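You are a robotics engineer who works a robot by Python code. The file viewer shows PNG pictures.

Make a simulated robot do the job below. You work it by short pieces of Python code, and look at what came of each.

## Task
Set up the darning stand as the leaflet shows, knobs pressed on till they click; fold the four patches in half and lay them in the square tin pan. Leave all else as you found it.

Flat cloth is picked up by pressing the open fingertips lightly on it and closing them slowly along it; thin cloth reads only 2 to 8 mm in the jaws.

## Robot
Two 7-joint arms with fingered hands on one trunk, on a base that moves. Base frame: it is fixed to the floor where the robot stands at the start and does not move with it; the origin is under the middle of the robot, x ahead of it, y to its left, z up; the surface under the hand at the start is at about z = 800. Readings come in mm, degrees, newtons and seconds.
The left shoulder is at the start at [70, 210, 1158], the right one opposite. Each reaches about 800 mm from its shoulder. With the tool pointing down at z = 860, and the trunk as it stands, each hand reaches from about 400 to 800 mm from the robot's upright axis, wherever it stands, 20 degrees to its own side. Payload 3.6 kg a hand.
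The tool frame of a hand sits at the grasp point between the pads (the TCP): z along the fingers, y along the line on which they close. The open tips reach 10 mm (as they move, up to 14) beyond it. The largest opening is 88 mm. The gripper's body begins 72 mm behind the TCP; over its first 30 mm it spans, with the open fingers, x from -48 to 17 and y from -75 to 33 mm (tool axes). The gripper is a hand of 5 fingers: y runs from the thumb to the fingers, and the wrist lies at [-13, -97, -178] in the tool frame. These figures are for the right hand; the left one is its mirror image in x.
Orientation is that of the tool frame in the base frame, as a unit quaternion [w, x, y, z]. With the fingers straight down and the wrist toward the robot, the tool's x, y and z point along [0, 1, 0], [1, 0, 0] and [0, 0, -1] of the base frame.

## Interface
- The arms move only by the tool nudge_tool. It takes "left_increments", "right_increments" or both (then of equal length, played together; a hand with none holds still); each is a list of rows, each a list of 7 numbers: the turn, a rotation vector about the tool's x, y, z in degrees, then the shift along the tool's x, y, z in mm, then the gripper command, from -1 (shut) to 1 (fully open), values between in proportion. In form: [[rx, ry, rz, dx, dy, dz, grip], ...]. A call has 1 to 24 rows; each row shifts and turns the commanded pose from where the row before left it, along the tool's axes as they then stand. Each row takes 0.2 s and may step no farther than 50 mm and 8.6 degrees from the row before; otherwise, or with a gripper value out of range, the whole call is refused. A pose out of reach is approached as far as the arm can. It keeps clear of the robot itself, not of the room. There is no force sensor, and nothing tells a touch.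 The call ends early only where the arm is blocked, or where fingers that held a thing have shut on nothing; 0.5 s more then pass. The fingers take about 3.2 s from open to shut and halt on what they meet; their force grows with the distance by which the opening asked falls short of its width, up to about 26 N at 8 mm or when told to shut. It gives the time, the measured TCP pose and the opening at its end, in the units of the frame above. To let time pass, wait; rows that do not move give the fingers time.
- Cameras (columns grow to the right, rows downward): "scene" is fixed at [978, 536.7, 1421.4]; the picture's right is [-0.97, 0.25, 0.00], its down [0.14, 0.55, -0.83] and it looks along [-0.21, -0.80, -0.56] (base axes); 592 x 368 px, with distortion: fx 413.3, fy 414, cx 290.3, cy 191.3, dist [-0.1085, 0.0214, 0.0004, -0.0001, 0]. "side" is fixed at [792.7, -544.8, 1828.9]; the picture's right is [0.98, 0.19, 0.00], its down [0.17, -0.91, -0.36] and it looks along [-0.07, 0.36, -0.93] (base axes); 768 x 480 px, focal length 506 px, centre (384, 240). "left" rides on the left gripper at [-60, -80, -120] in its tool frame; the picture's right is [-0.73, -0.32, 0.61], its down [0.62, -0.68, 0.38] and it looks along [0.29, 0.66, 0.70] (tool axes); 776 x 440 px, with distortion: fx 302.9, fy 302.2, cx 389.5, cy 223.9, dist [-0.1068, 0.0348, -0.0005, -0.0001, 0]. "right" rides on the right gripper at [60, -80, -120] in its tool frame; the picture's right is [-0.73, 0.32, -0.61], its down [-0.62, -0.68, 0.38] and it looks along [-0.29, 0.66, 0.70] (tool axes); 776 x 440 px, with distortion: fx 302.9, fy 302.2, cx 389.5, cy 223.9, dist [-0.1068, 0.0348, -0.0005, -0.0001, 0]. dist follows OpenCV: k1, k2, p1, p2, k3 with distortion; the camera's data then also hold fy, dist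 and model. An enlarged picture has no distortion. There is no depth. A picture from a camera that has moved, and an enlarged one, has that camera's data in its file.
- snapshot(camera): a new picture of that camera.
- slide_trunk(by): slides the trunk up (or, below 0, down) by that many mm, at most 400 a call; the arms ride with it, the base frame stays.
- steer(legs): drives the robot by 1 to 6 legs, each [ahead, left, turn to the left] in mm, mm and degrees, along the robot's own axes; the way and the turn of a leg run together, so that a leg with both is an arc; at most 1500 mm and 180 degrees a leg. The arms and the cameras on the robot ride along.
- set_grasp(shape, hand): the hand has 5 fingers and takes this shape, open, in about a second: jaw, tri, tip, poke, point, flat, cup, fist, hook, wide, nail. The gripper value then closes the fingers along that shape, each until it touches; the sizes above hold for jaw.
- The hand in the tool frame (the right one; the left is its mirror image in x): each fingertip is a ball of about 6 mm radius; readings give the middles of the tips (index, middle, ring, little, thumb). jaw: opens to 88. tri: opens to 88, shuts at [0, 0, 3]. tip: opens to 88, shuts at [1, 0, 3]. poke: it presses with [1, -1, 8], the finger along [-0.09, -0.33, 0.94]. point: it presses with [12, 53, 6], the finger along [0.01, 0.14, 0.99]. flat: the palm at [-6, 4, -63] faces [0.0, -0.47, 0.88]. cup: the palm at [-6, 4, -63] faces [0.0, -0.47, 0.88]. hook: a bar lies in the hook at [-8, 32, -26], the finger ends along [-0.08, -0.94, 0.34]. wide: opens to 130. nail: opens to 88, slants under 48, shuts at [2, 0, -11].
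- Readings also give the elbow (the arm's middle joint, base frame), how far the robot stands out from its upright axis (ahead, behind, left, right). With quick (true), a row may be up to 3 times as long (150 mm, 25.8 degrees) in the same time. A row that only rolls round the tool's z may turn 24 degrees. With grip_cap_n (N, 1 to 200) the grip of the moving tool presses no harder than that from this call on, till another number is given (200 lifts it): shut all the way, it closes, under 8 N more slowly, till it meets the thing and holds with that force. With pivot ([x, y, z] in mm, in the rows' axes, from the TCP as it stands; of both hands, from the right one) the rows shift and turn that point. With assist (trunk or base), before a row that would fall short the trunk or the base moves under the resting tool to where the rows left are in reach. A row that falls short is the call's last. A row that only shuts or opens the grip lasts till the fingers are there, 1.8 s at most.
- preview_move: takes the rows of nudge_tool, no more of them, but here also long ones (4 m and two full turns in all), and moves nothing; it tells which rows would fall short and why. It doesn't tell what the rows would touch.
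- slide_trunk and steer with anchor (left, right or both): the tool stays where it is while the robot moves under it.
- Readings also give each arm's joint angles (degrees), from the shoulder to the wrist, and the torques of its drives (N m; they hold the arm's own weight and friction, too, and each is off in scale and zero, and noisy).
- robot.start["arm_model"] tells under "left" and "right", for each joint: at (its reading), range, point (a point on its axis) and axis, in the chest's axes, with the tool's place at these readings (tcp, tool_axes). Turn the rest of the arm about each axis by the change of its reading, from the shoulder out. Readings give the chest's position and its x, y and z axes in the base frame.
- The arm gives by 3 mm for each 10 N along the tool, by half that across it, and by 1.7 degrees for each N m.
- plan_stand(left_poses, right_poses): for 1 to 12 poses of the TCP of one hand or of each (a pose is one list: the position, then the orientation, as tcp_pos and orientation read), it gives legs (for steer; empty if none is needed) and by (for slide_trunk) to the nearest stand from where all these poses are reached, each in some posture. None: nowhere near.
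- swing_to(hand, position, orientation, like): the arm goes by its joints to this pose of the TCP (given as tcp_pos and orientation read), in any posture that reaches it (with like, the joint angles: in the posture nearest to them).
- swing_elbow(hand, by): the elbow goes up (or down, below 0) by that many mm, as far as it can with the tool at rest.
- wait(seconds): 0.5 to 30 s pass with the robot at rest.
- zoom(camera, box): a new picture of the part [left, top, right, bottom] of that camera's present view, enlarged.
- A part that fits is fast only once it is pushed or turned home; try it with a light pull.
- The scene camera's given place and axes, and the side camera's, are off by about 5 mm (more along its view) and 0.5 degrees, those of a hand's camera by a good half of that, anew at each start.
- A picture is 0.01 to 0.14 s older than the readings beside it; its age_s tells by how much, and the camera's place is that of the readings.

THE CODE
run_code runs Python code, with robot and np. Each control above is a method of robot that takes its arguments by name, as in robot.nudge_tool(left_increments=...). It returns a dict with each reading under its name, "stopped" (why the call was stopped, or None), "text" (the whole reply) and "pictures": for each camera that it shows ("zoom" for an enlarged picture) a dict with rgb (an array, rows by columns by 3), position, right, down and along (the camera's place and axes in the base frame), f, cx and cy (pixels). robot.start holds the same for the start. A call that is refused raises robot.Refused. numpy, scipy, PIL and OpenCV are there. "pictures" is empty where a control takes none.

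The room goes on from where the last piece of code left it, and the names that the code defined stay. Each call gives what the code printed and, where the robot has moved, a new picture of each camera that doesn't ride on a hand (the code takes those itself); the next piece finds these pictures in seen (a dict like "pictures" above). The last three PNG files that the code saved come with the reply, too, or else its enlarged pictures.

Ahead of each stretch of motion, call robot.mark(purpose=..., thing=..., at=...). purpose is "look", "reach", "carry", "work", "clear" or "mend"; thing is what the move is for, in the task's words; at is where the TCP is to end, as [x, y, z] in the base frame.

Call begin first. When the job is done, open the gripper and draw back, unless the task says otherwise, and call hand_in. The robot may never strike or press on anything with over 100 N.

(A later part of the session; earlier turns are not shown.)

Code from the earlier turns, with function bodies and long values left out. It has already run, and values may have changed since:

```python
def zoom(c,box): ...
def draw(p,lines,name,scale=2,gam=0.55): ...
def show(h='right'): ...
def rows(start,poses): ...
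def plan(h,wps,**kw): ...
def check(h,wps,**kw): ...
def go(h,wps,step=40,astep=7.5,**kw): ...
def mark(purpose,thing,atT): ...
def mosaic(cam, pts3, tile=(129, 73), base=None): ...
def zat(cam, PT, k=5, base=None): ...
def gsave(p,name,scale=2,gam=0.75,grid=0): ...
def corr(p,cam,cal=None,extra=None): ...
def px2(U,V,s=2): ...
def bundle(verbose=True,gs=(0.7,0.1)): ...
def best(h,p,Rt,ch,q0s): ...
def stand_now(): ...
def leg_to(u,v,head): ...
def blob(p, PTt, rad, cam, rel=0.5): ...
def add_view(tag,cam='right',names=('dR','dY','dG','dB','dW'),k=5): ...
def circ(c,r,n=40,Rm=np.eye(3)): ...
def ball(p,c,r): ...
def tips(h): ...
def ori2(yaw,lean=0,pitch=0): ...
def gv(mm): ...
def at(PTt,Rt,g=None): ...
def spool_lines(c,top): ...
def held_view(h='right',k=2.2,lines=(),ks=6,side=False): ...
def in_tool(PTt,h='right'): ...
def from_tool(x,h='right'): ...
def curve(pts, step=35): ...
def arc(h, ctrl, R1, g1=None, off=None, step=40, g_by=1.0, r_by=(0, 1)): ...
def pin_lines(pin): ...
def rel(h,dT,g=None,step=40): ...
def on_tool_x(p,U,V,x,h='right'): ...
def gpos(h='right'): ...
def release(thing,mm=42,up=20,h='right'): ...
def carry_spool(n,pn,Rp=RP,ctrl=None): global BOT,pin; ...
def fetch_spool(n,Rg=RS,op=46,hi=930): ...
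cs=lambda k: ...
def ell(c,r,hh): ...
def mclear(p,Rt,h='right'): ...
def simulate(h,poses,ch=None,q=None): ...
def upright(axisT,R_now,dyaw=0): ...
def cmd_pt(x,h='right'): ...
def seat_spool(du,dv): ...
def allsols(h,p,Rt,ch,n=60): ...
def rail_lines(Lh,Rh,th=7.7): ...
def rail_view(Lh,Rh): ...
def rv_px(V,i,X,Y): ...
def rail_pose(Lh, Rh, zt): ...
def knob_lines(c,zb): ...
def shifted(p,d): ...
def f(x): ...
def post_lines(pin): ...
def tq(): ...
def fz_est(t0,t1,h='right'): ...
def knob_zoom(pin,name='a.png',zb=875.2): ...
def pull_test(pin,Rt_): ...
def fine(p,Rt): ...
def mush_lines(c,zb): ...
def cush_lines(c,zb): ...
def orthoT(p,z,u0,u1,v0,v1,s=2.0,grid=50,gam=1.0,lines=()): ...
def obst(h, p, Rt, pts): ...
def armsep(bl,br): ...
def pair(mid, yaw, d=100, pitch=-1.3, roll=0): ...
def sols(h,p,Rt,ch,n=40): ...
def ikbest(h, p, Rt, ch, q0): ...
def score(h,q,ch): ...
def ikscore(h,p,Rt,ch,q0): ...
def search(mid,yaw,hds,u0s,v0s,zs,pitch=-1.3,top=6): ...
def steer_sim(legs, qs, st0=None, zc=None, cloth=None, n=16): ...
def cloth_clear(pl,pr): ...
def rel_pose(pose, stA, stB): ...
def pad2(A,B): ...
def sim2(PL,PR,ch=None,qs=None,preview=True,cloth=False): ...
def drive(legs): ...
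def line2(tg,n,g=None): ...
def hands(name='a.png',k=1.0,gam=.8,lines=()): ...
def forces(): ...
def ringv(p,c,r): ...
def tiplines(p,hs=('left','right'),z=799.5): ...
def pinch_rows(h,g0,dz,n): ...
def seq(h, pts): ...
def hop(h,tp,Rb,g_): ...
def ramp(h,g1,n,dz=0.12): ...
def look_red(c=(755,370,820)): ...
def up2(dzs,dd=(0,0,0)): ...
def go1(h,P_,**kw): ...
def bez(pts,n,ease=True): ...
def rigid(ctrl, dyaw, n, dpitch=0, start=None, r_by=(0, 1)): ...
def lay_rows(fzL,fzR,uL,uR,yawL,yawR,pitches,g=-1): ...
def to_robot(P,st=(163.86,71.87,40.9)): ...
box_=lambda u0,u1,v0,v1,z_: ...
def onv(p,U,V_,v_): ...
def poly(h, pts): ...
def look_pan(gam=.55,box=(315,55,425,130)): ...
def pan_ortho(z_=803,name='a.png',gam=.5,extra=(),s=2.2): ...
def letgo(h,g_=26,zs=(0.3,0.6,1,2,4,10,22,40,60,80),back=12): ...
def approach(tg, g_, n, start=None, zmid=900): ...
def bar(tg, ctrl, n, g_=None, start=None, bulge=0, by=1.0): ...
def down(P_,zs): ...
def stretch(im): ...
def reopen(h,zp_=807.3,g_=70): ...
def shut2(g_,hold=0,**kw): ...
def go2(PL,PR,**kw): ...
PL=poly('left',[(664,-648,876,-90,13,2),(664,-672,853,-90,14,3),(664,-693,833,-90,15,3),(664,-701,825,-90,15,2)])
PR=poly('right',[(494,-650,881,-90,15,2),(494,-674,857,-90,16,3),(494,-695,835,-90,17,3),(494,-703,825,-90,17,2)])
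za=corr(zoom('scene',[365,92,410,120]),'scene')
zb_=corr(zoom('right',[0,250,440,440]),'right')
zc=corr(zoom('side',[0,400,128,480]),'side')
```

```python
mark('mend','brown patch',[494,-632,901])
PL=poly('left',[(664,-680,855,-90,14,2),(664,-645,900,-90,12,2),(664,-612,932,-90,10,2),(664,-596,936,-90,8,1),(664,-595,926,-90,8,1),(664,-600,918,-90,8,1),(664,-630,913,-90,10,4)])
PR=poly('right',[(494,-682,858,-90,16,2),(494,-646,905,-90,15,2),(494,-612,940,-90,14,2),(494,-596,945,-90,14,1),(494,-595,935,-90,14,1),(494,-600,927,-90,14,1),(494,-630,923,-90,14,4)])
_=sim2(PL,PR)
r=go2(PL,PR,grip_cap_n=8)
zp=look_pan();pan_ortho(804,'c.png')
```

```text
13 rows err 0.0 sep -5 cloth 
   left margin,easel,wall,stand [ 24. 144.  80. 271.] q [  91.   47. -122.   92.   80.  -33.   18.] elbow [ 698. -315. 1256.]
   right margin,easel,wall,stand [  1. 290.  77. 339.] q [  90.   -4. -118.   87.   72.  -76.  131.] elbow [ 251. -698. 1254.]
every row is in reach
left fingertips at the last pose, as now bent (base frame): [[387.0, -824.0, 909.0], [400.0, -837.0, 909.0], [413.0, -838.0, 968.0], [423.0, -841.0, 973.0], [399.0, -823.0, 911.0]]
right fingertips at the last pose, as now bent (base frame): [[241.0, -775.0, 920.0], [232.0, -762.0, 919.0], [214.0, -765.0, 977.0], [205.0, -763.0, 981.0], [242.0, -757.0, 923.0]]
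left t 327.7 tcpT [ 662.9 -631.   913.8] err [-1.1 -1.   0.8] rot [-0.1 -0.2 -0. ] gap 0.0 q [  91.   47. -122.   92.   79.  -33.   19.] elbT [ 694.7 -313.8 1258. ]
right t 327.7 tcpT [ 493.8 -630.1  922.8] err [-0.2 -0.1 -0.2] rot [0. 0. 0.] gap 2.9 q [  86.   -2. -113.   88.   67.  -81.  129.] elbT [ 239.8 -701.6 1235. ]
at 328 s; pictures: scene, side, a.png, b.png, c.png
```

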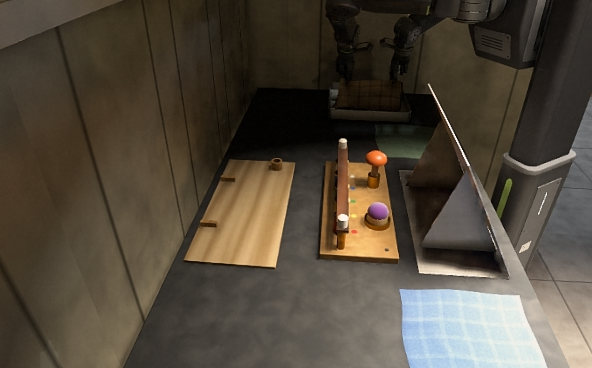

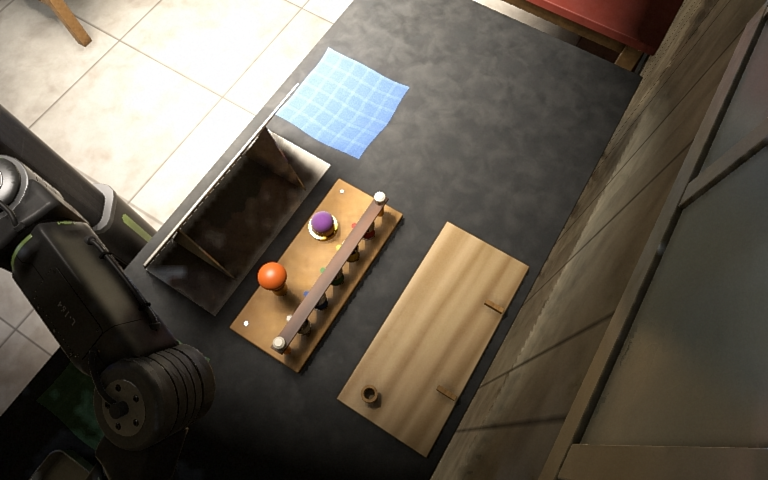

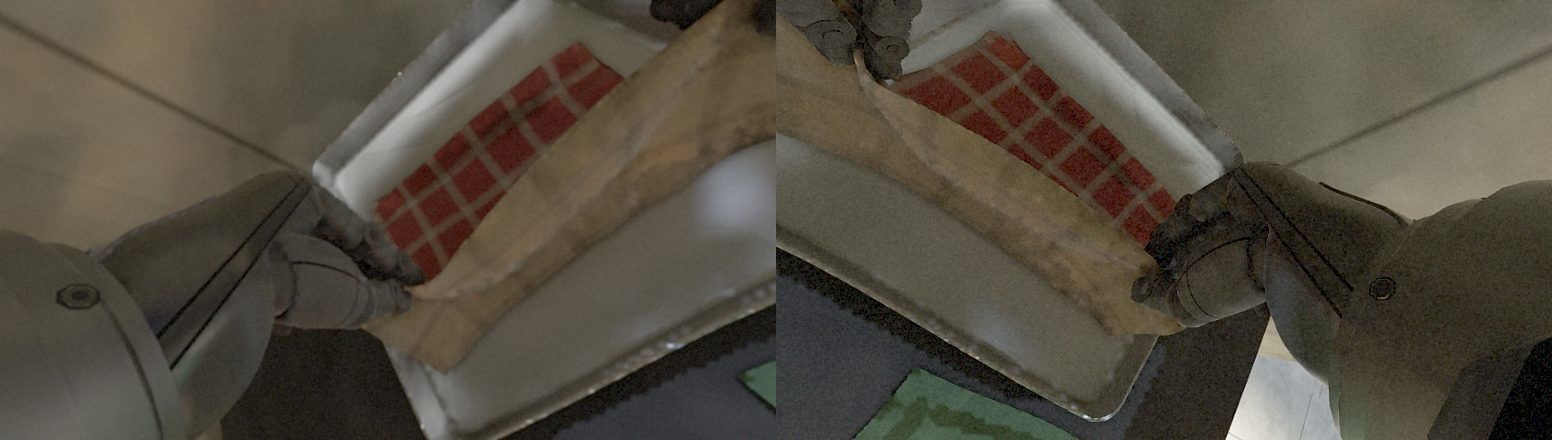

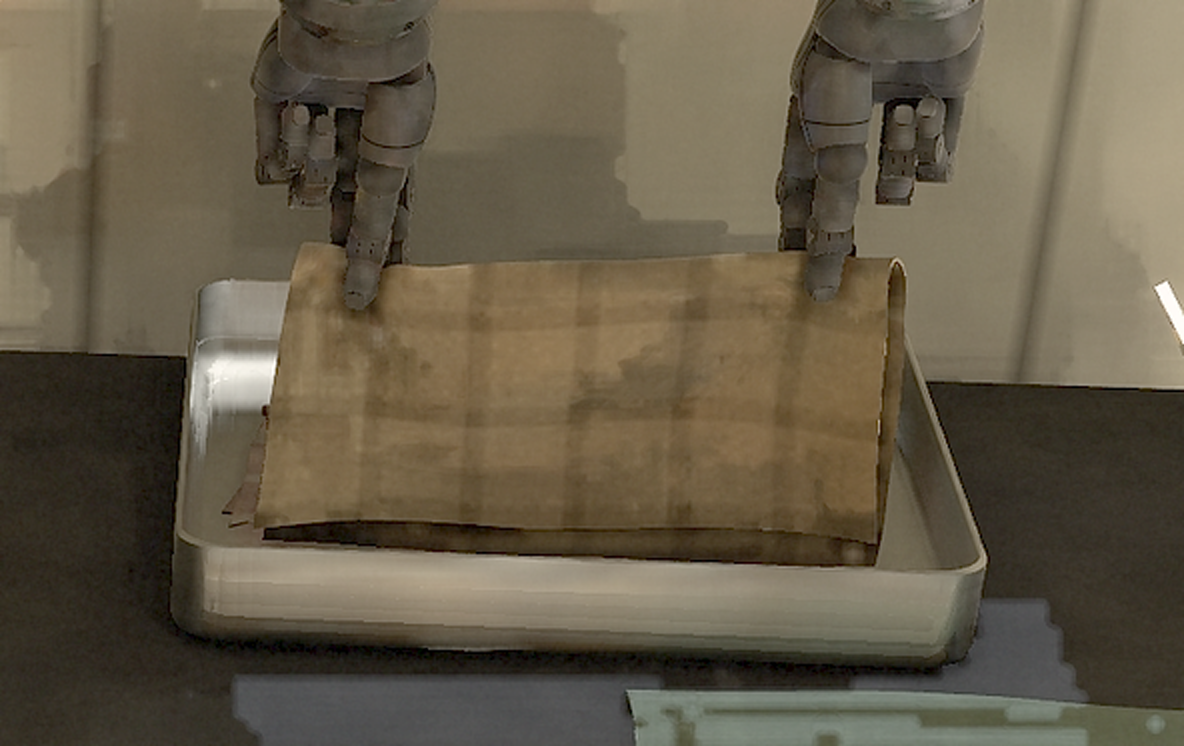

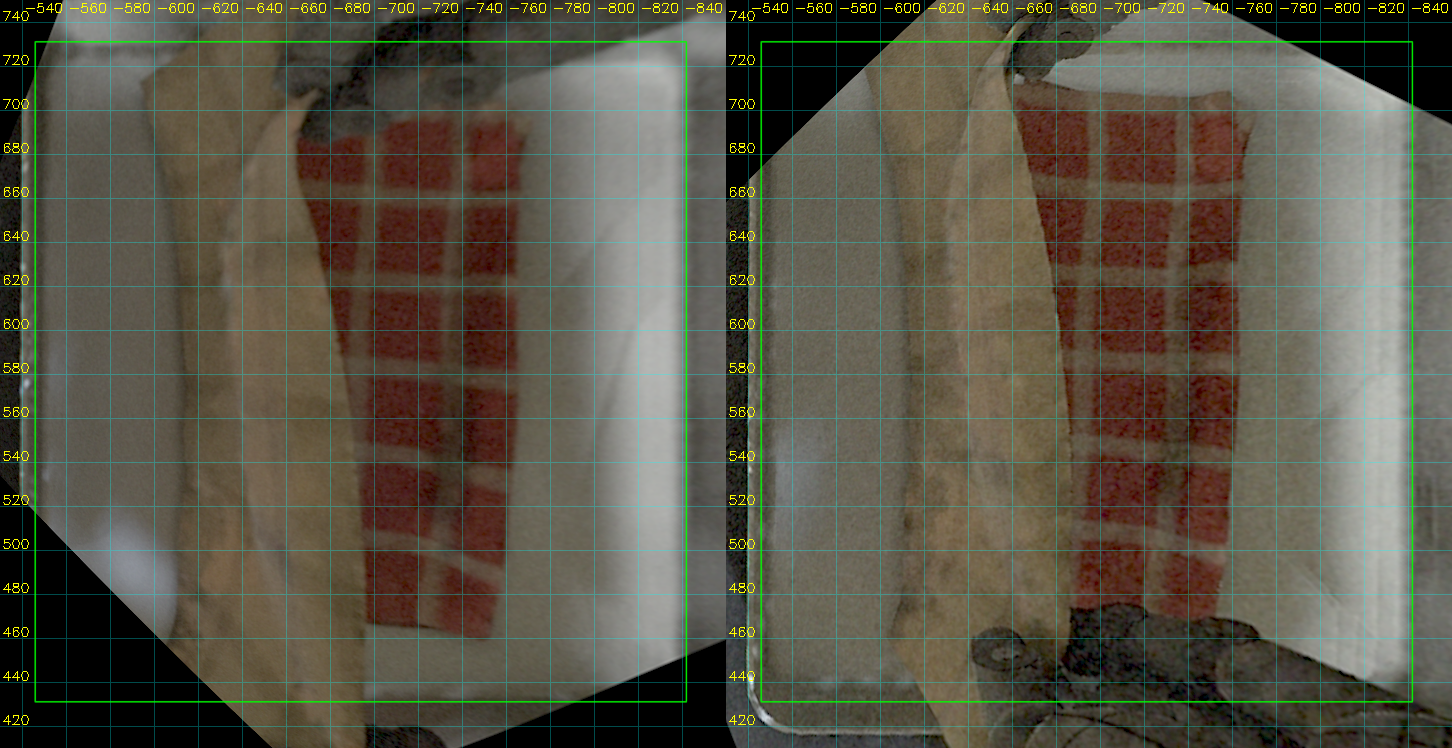

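```python
PL=poly('left',[(664,-646,906,-90,10,3)]);PR=poly('right',[(494,-646,916,-90,14,3)])
r=go2(PL,PR,grip_cap_n=8)
zp=look_pan();pan_ortho(804,'c.png')
```

```text
left t 328.9 tcpT [ 663.2 -647.2  906. ] err [-0.8 -1.2  0. ] rot [ 0.1 -0.1 -0. ] gap 0.0 q [  90.   44. -122.   88.   82.  -32.   18.] elbT [ 689.7 -331.7 1253. ]
right t 328.9 tcpT [ 493.7 -646.4  915.7] err [-0.3 -0.4 -0.3] rot [ 0.   0.  -0.1] gap 2.9 q [  88.   -2. -116.   86.   70.  -77.  128.] elbT [ 240.5 -703.5 1243.1]
at 329 s; pictures: scene, side, a.png, b.png, c.png
```

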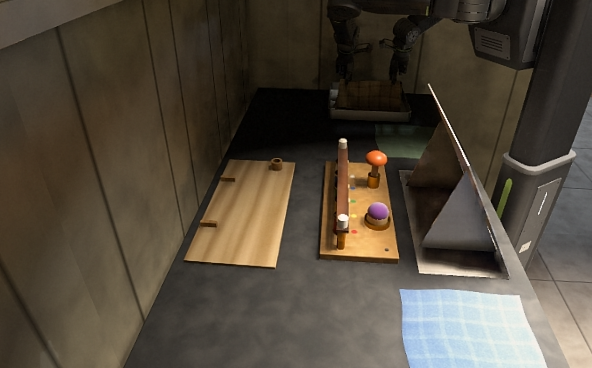

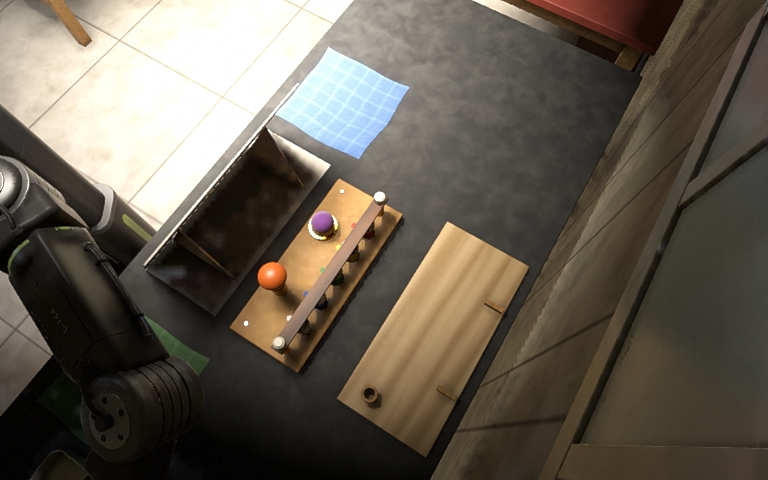

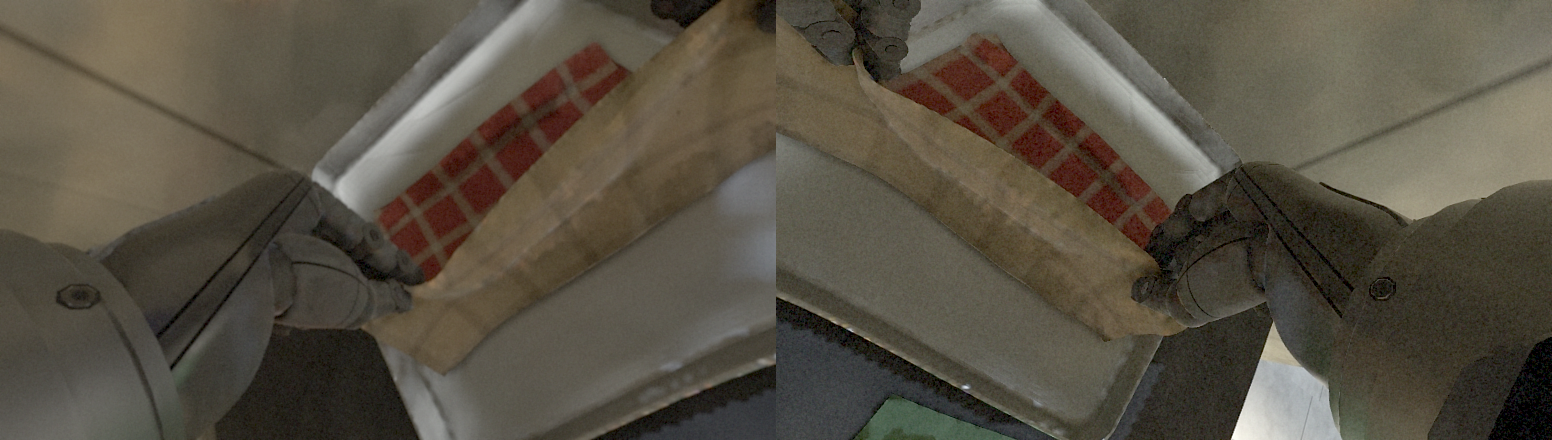

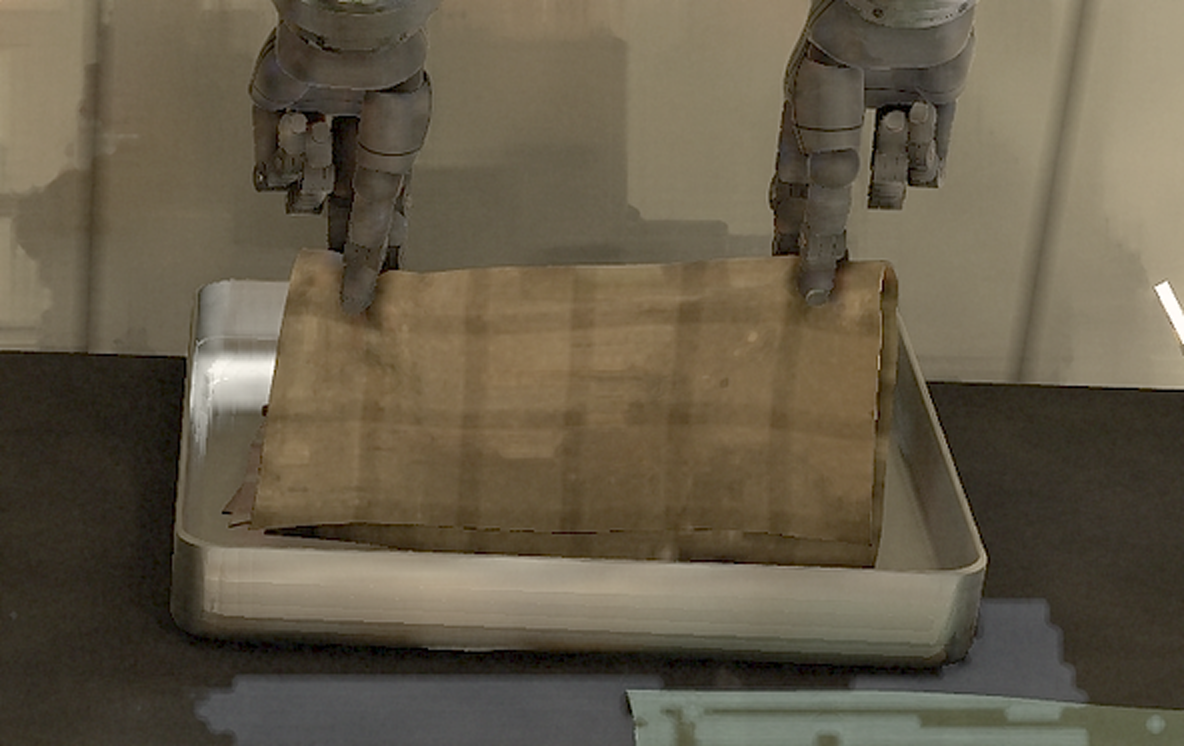

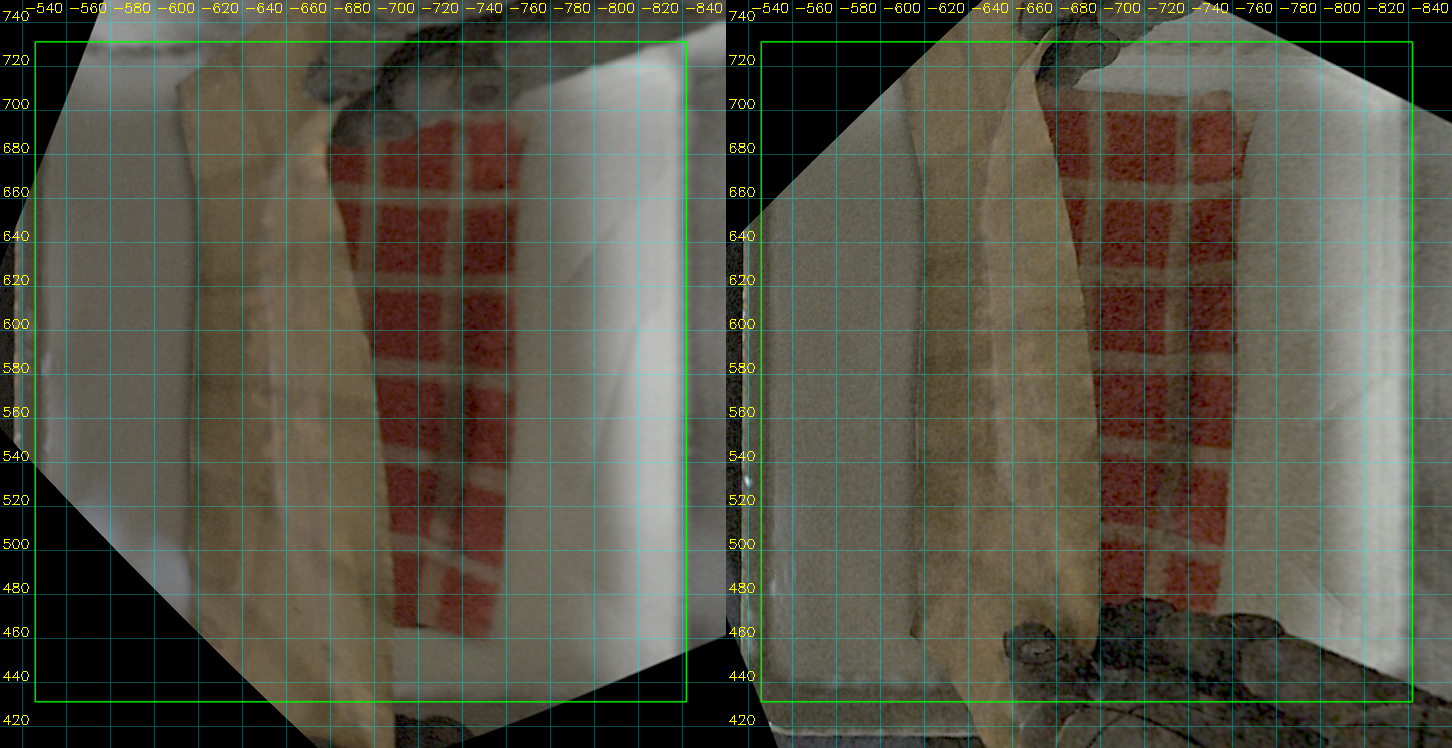

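```python
PL=poly('left',[(663,-668,903,-86,10,3),(663,-672,893,-85,11,2),(663,-695,868,-85,13,3),(663,-717,838,-85,15,3),(663,-725,826,-85,15,2)])
PR=poly('right',[(494.5,-649,912,-86,14,3),(495,-646,901,-85,14,2),(495,-672,873,-85,16,3),(494.5,-700,839,-85,17,3),(494.5,-709,826,-85,17,2)])
r=go2(PL,PR,grip_cap_n=8)
zp=look_pan();pan_ortho(808,'c.png')
```

```text
left t 332.1 tcpT [ 662.2 -726.3  825.7] err [-0.8 -1.3 -0.3] rot [ 0.1  0.  -0.2] gap 0.0 q [  73.   21. -112.   48.   97.  -37.    0.] elbT [ 619.3 -428.  1173. ]
right t 332.1 tcpT [ 493.9 -709.6  825.4] err [-0.6 -0.6 -0.6] rot [-0.1 -0.1  0.1] gap 2.9 q [  75.   -0. -118.   66.   64.  -64.  110.] elbT [ 226.6 -698.  1178. ]
at 332 s; pictures: scene, side, a.png, b.png, c.png
```

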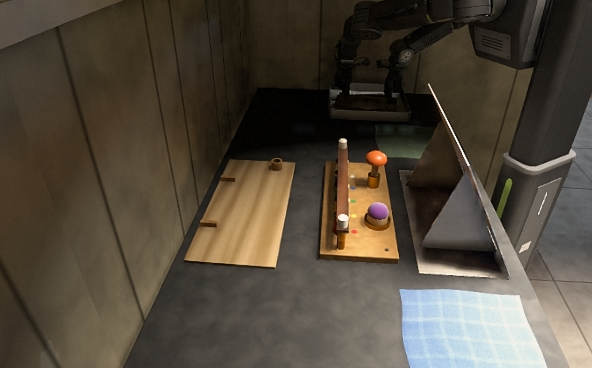

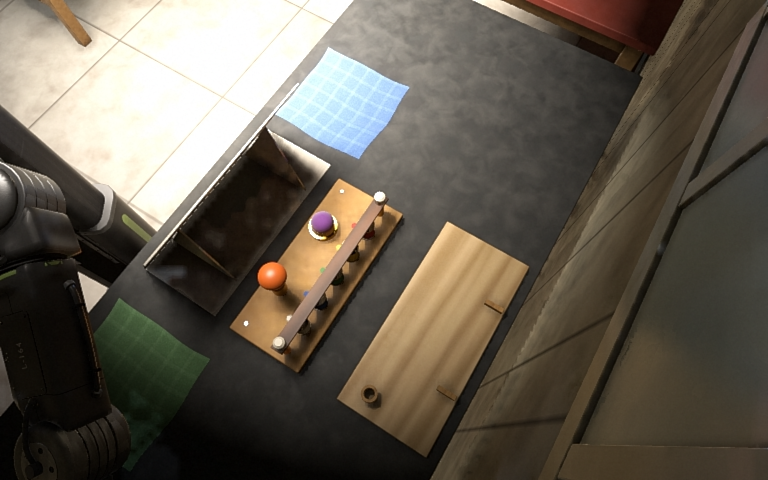

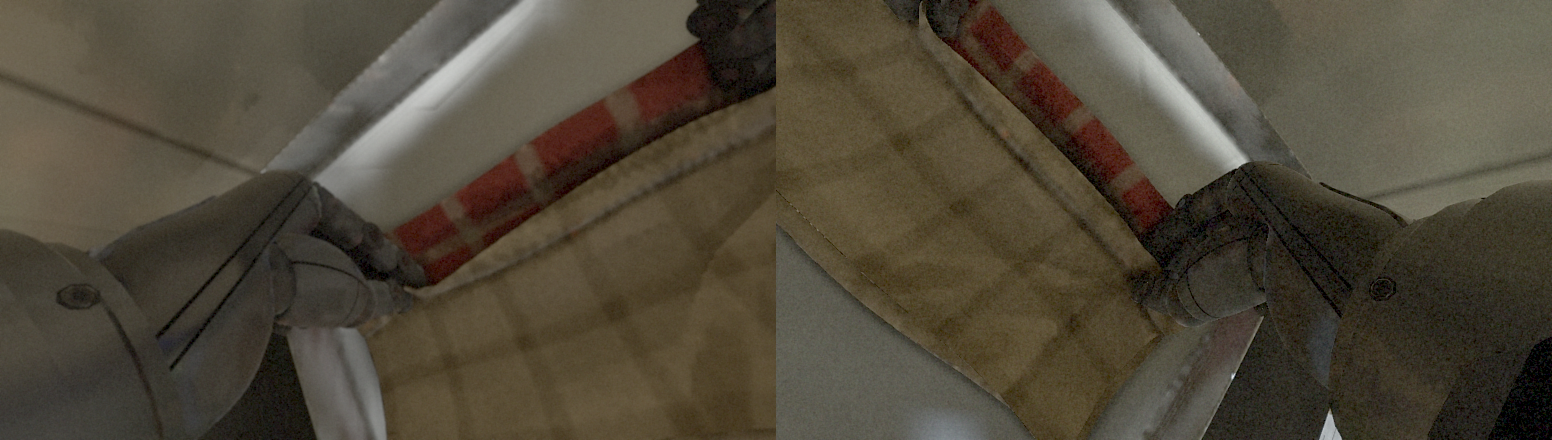

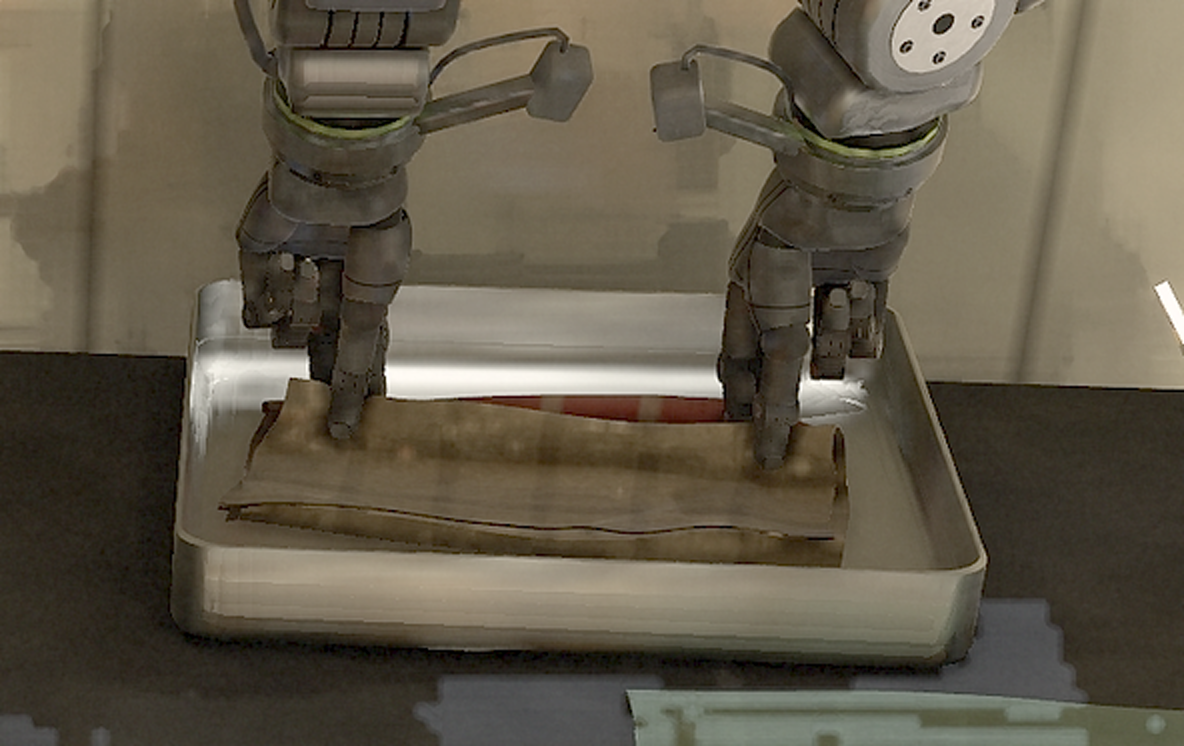

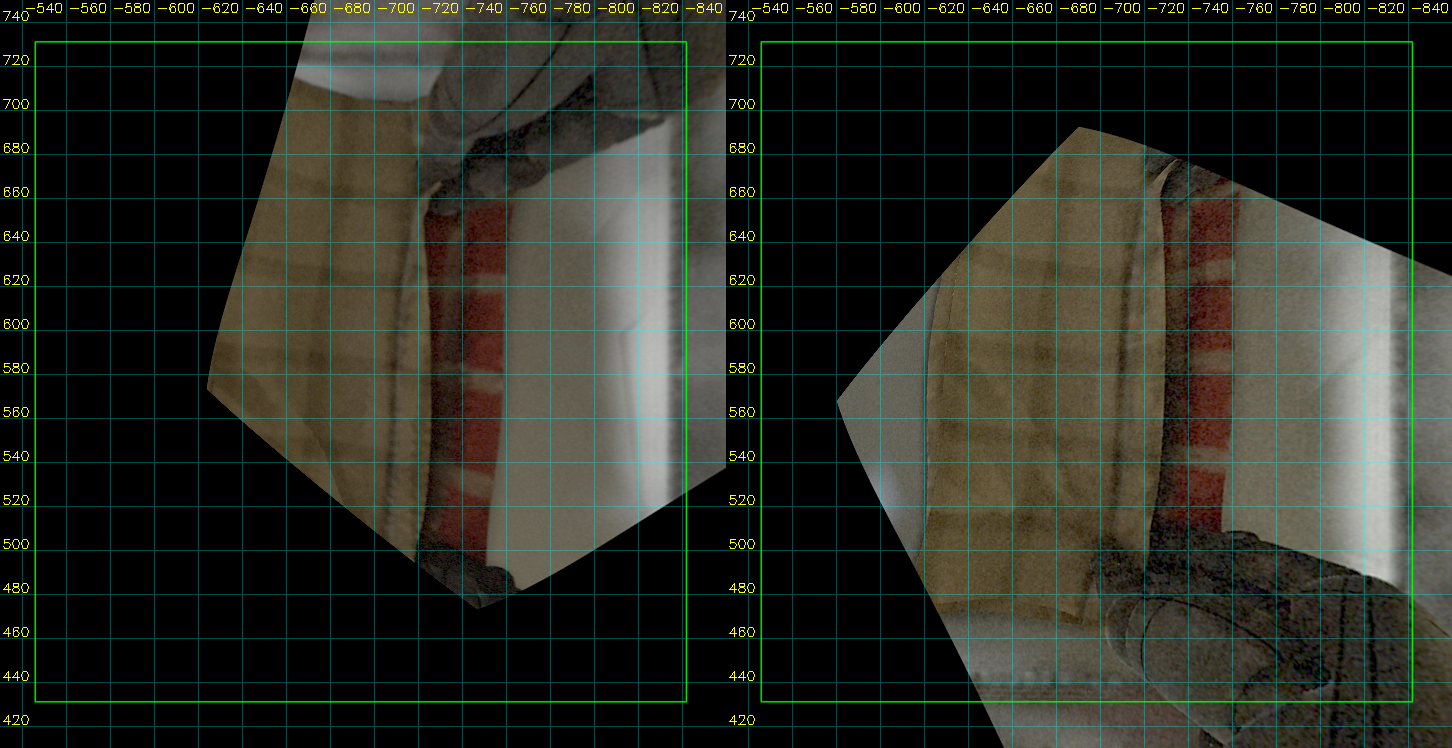

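```python
za=corr(zoom('scene',[365,92,410,120]),'scene');draw(za,[],'a.png',scale=2,gam=.45)
za2=corr(zoom('scene',[328,88,373,116]),'scene');draw(za2,[],'b.png',scale=2,gam=.45)
zb_=corr(zoom('right',[0,190,440,440]),'right');draw(zb_,[],'c.png',scale=2,gam=.5)
for U,V_ in [(600,500),(600,450)]: print([onv(za,*px2(U,V_,2),v_).round(1).tolist() for v_ in (-615,-625)])
```

```text
[[503.9, -615.0, 812.4], [502.4, -625.0, 808.3]]
[[504.9, -615.0, 820.1], [503.4, -625.0, 816.0]]
at 332 s; pictures: a.png, b.png, c.png
```

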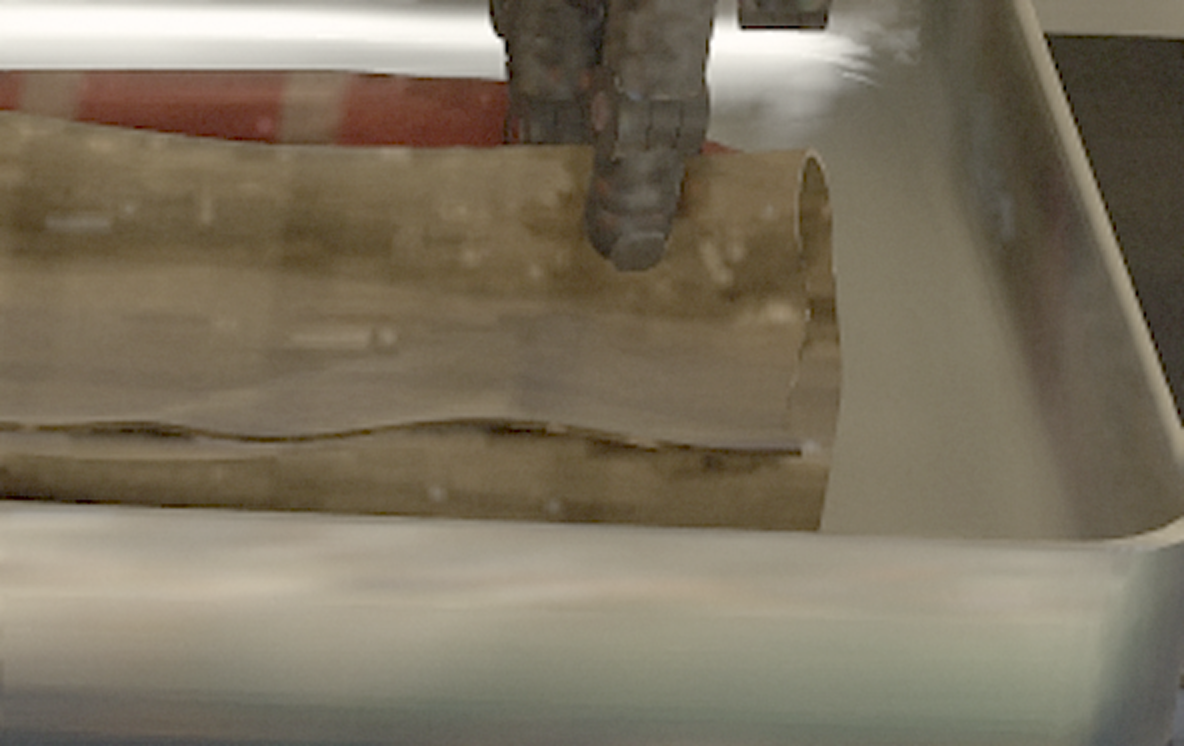

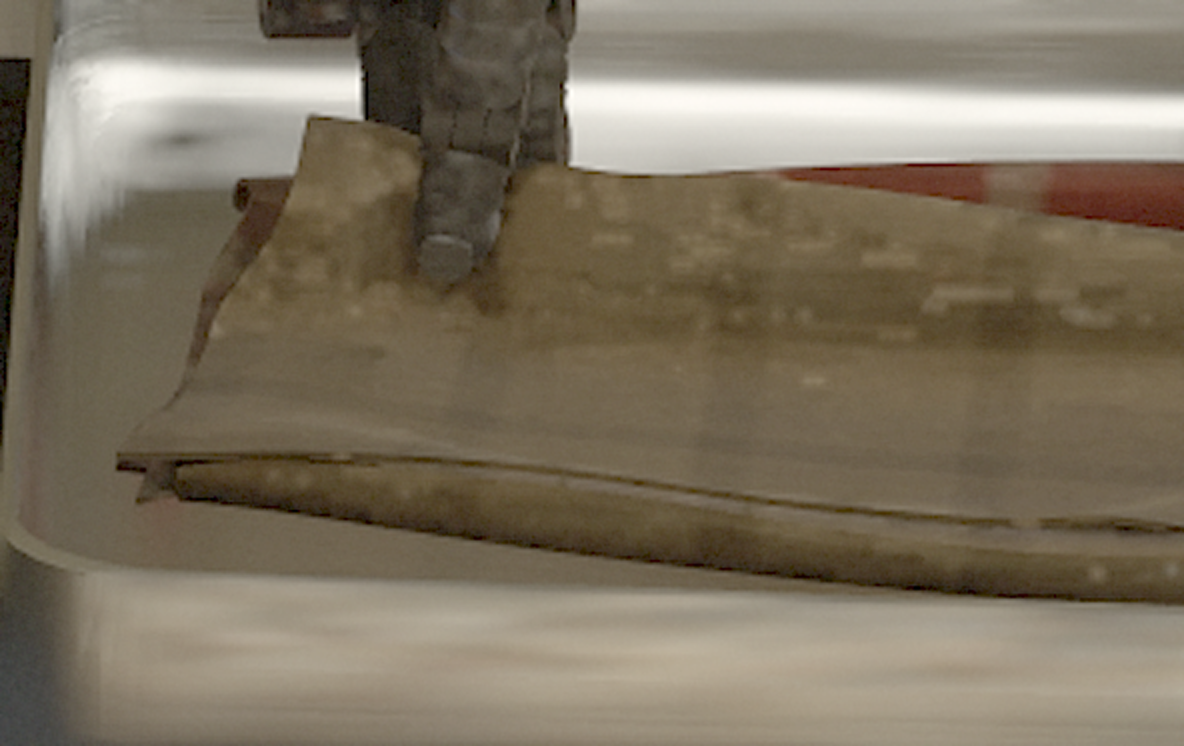

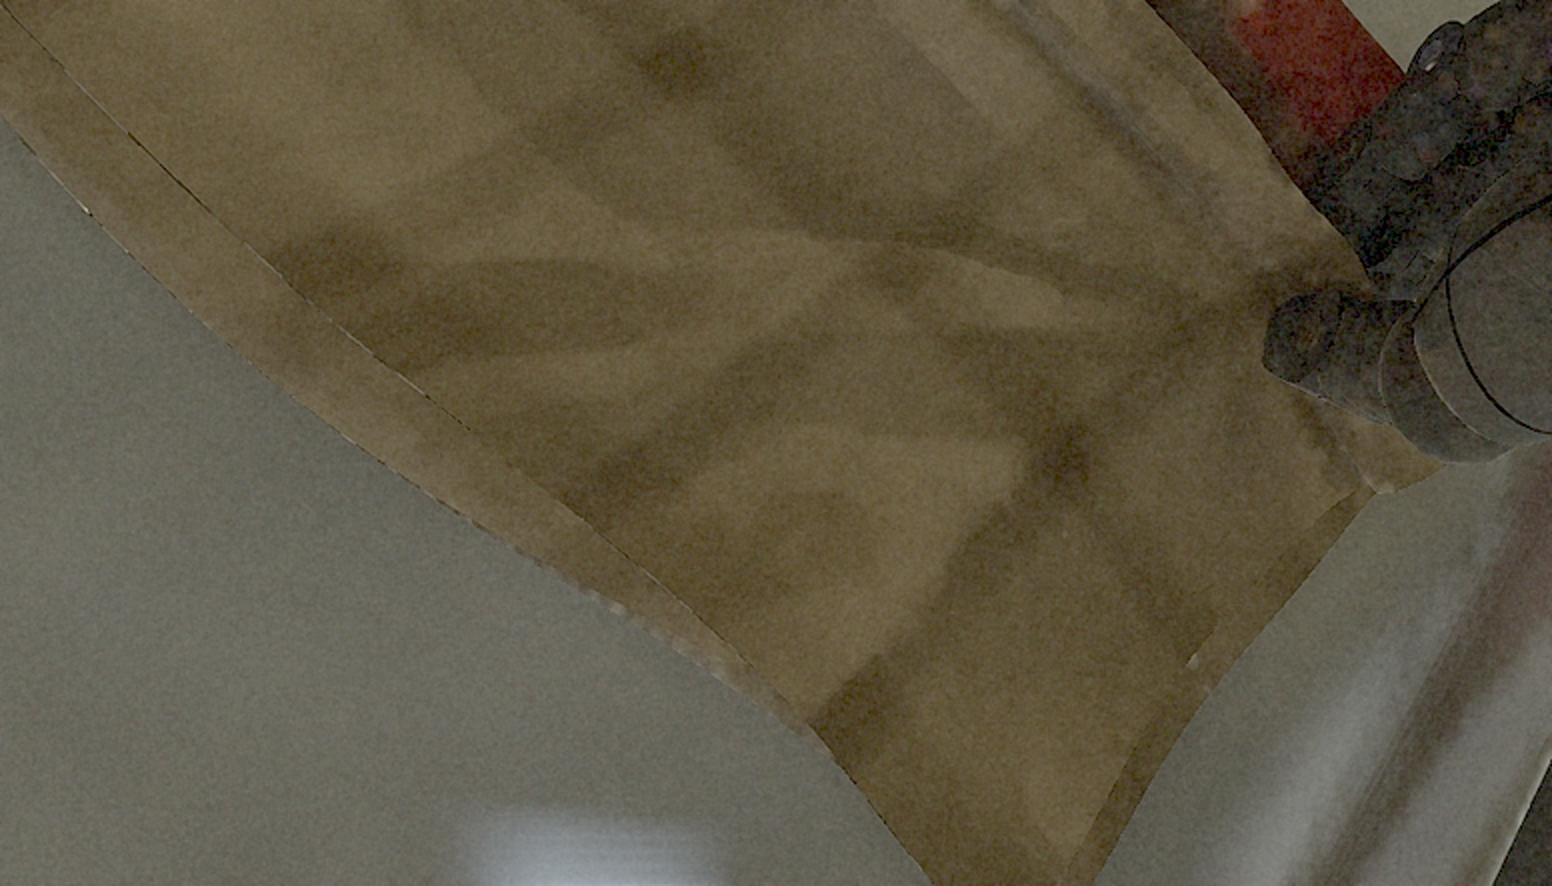

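```python
mark('mend','brown patch',[494,-560,975])
PL=poly('left',[(663,-700,860,-85,14,2),(663,-660,915,-87,12,2),(664,-610,958,-90,10,2),(664,-575,975,-90,8,2),(664,-560,975,-90,8,1)])
PR=poly('right',[(494.5,-686,862,-85,16,2),(494,-650,920,-87,15,2),(494,-608,964,-90,15,2),(494,-575,982,-90,16,2),(494,-560,982,-90,16,1)])
_=sim2(PL,PR)
r=go2(PL,PR,grip_cap_n=8)
zp=look_pan(box=(315,45,425,130));pan_ortho(806,'c.png')
```

```text
9 rows err 0.0 sep -6 cloth 
   left margin,easel,wall,stand [ 24. 145.  59. 274.] q [ 101.   64. -123.  111.   76.  -39.   19.] elbow [ 707. -222. 1281.]
   right margin,easel,wall,stand [  1. 277.  71. 313.] q [  98.   -9. -113.   95.   81.  -80.  138.] elbow [ 270. -678. 1300.]
every row is in reach
left fingertips at the last pose, as now bent (base frame): [[411.0, -759.0, 971.0], [425.0, -772.0, 971.0], [439.0, -771.0, 1030.0], [448.0, -774.0, 1034.0], [424.0, -759.0, 973.0]]
right fingertips at the last pose, as now bent (base frame): [[266.0, -709.0, 978.0], [257.0, -696.0, 977.0], [238.0, -701.0, 1035.0], [229.0, -699.0, 1039.0], [267.0, -691.0, 982.0]]
left t 334.5 tcpT [ 662.6 -561.5  975.8] err [-1.4 -1.5  0.8] rot [ 0.1  0.1 -0.1] gap 0.0 q [ 100.   65. -121.  111.   76.  -40.   19.] elbT [ 704.5 -221.3 1280. ]
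right t 334.5 tcpT [ 493.3 -560.1  981.6] err [-0.7 -0.1 -0.4] rot [ 0.1 -0.2  0.2] gap 2.9 q [  98.   -8. -113.   96.   80.  -81.  139.] elbT [ 264.5 -679.4 1298. ]
at 336 s; pictures: scene, side, a.png, b.png, c.png
```

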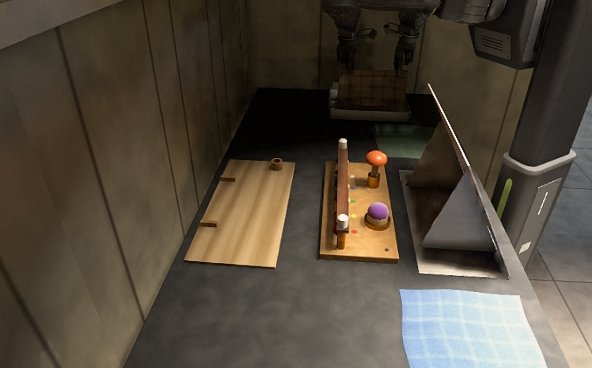

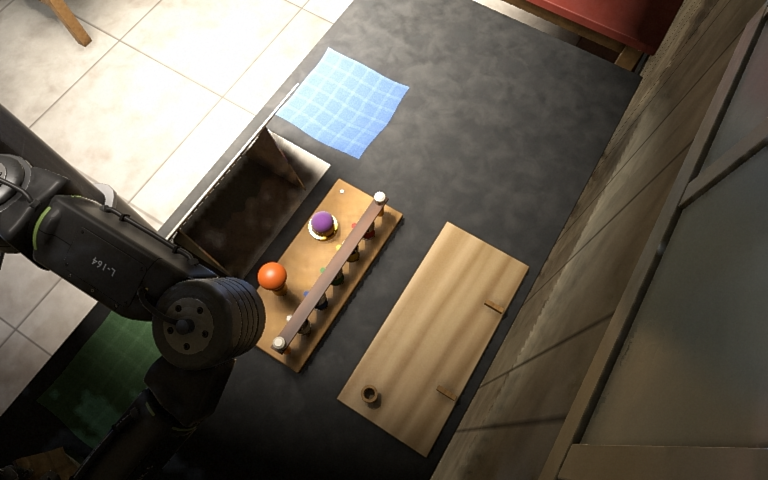

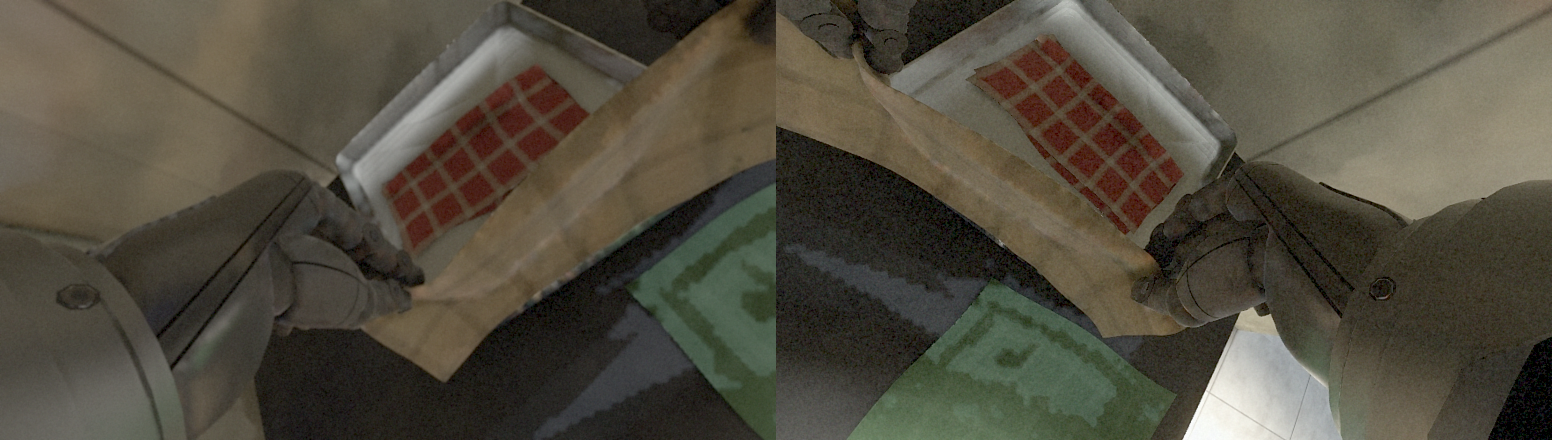

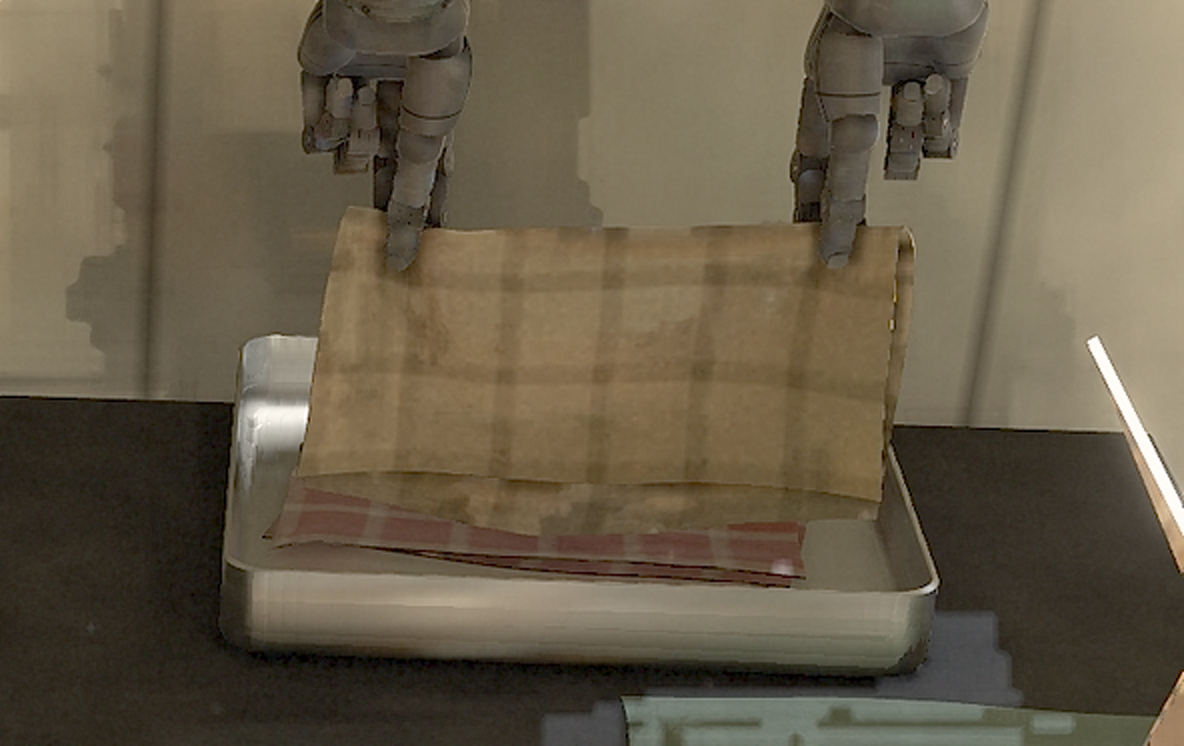

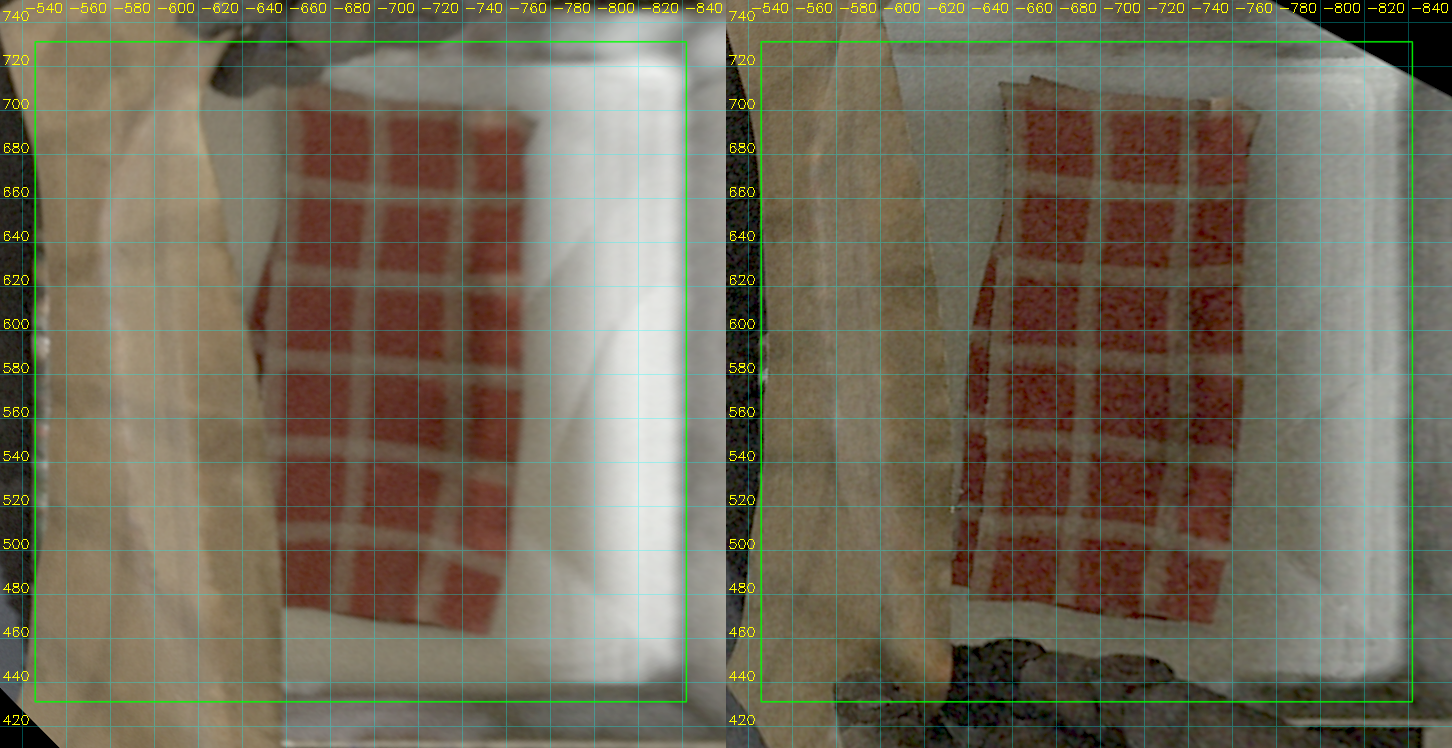

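```python
PL=poly('left',[(664,-530,972,-90,8,1),(664,-505,958,-90,8,1),(664,-500,940,-90,8,1),(664,-515,934,-90,8,1),(664,-580,926,-90,9,4),(664,-625,915,-90,10,4),(664,-645,908,-90,10,3)])
PR=poly('right',[(494,-530,979,-90,17,1),(494,-505,965,-90,18,1),(494,-500,947,-90,18,1),(494,-515,941,-90,18,1),(494,-580,933,-90,17,4),(494,-625,923,-90,15,4),(494,-645,917,-90,14,3)])
_=sim2(PL,PR)
```

```text
15 rows err 0.0 sep -4 cloth 
   left margin,easel,wall,stand [ 22. 151. 125. 238.] q [  89.   44. -120.   87.   82.  -33.   17.] elbow [ 693. -329. 1249.]
   right margin,easel,wall,stand [  1. 216.  94. 249.] q [  93.   -5. -123.   85.   75.  -71.  130.] elbow [ 254. -694. 1268.]
every row is in reach
left fingertips at the last pose, as now bent (base frame): [[381.0, -838.0, 904.0], [395.0, -851.0, 904.0], [408.0, -852.0, 963.0], [417.0, -856.0, 967.0], [394.0, -838.0, 906.0]]
right fingertips at the last pose, as now bent (base frame): [[236.0, -788.0, 913.0], [226.0, -776.0, 912.0], [208.0, -779.0, 971.0], [199.0, -777.0, 975.0], [237.0, -771.0, 916.0]]
at 336 s; pictures: scene, side
```

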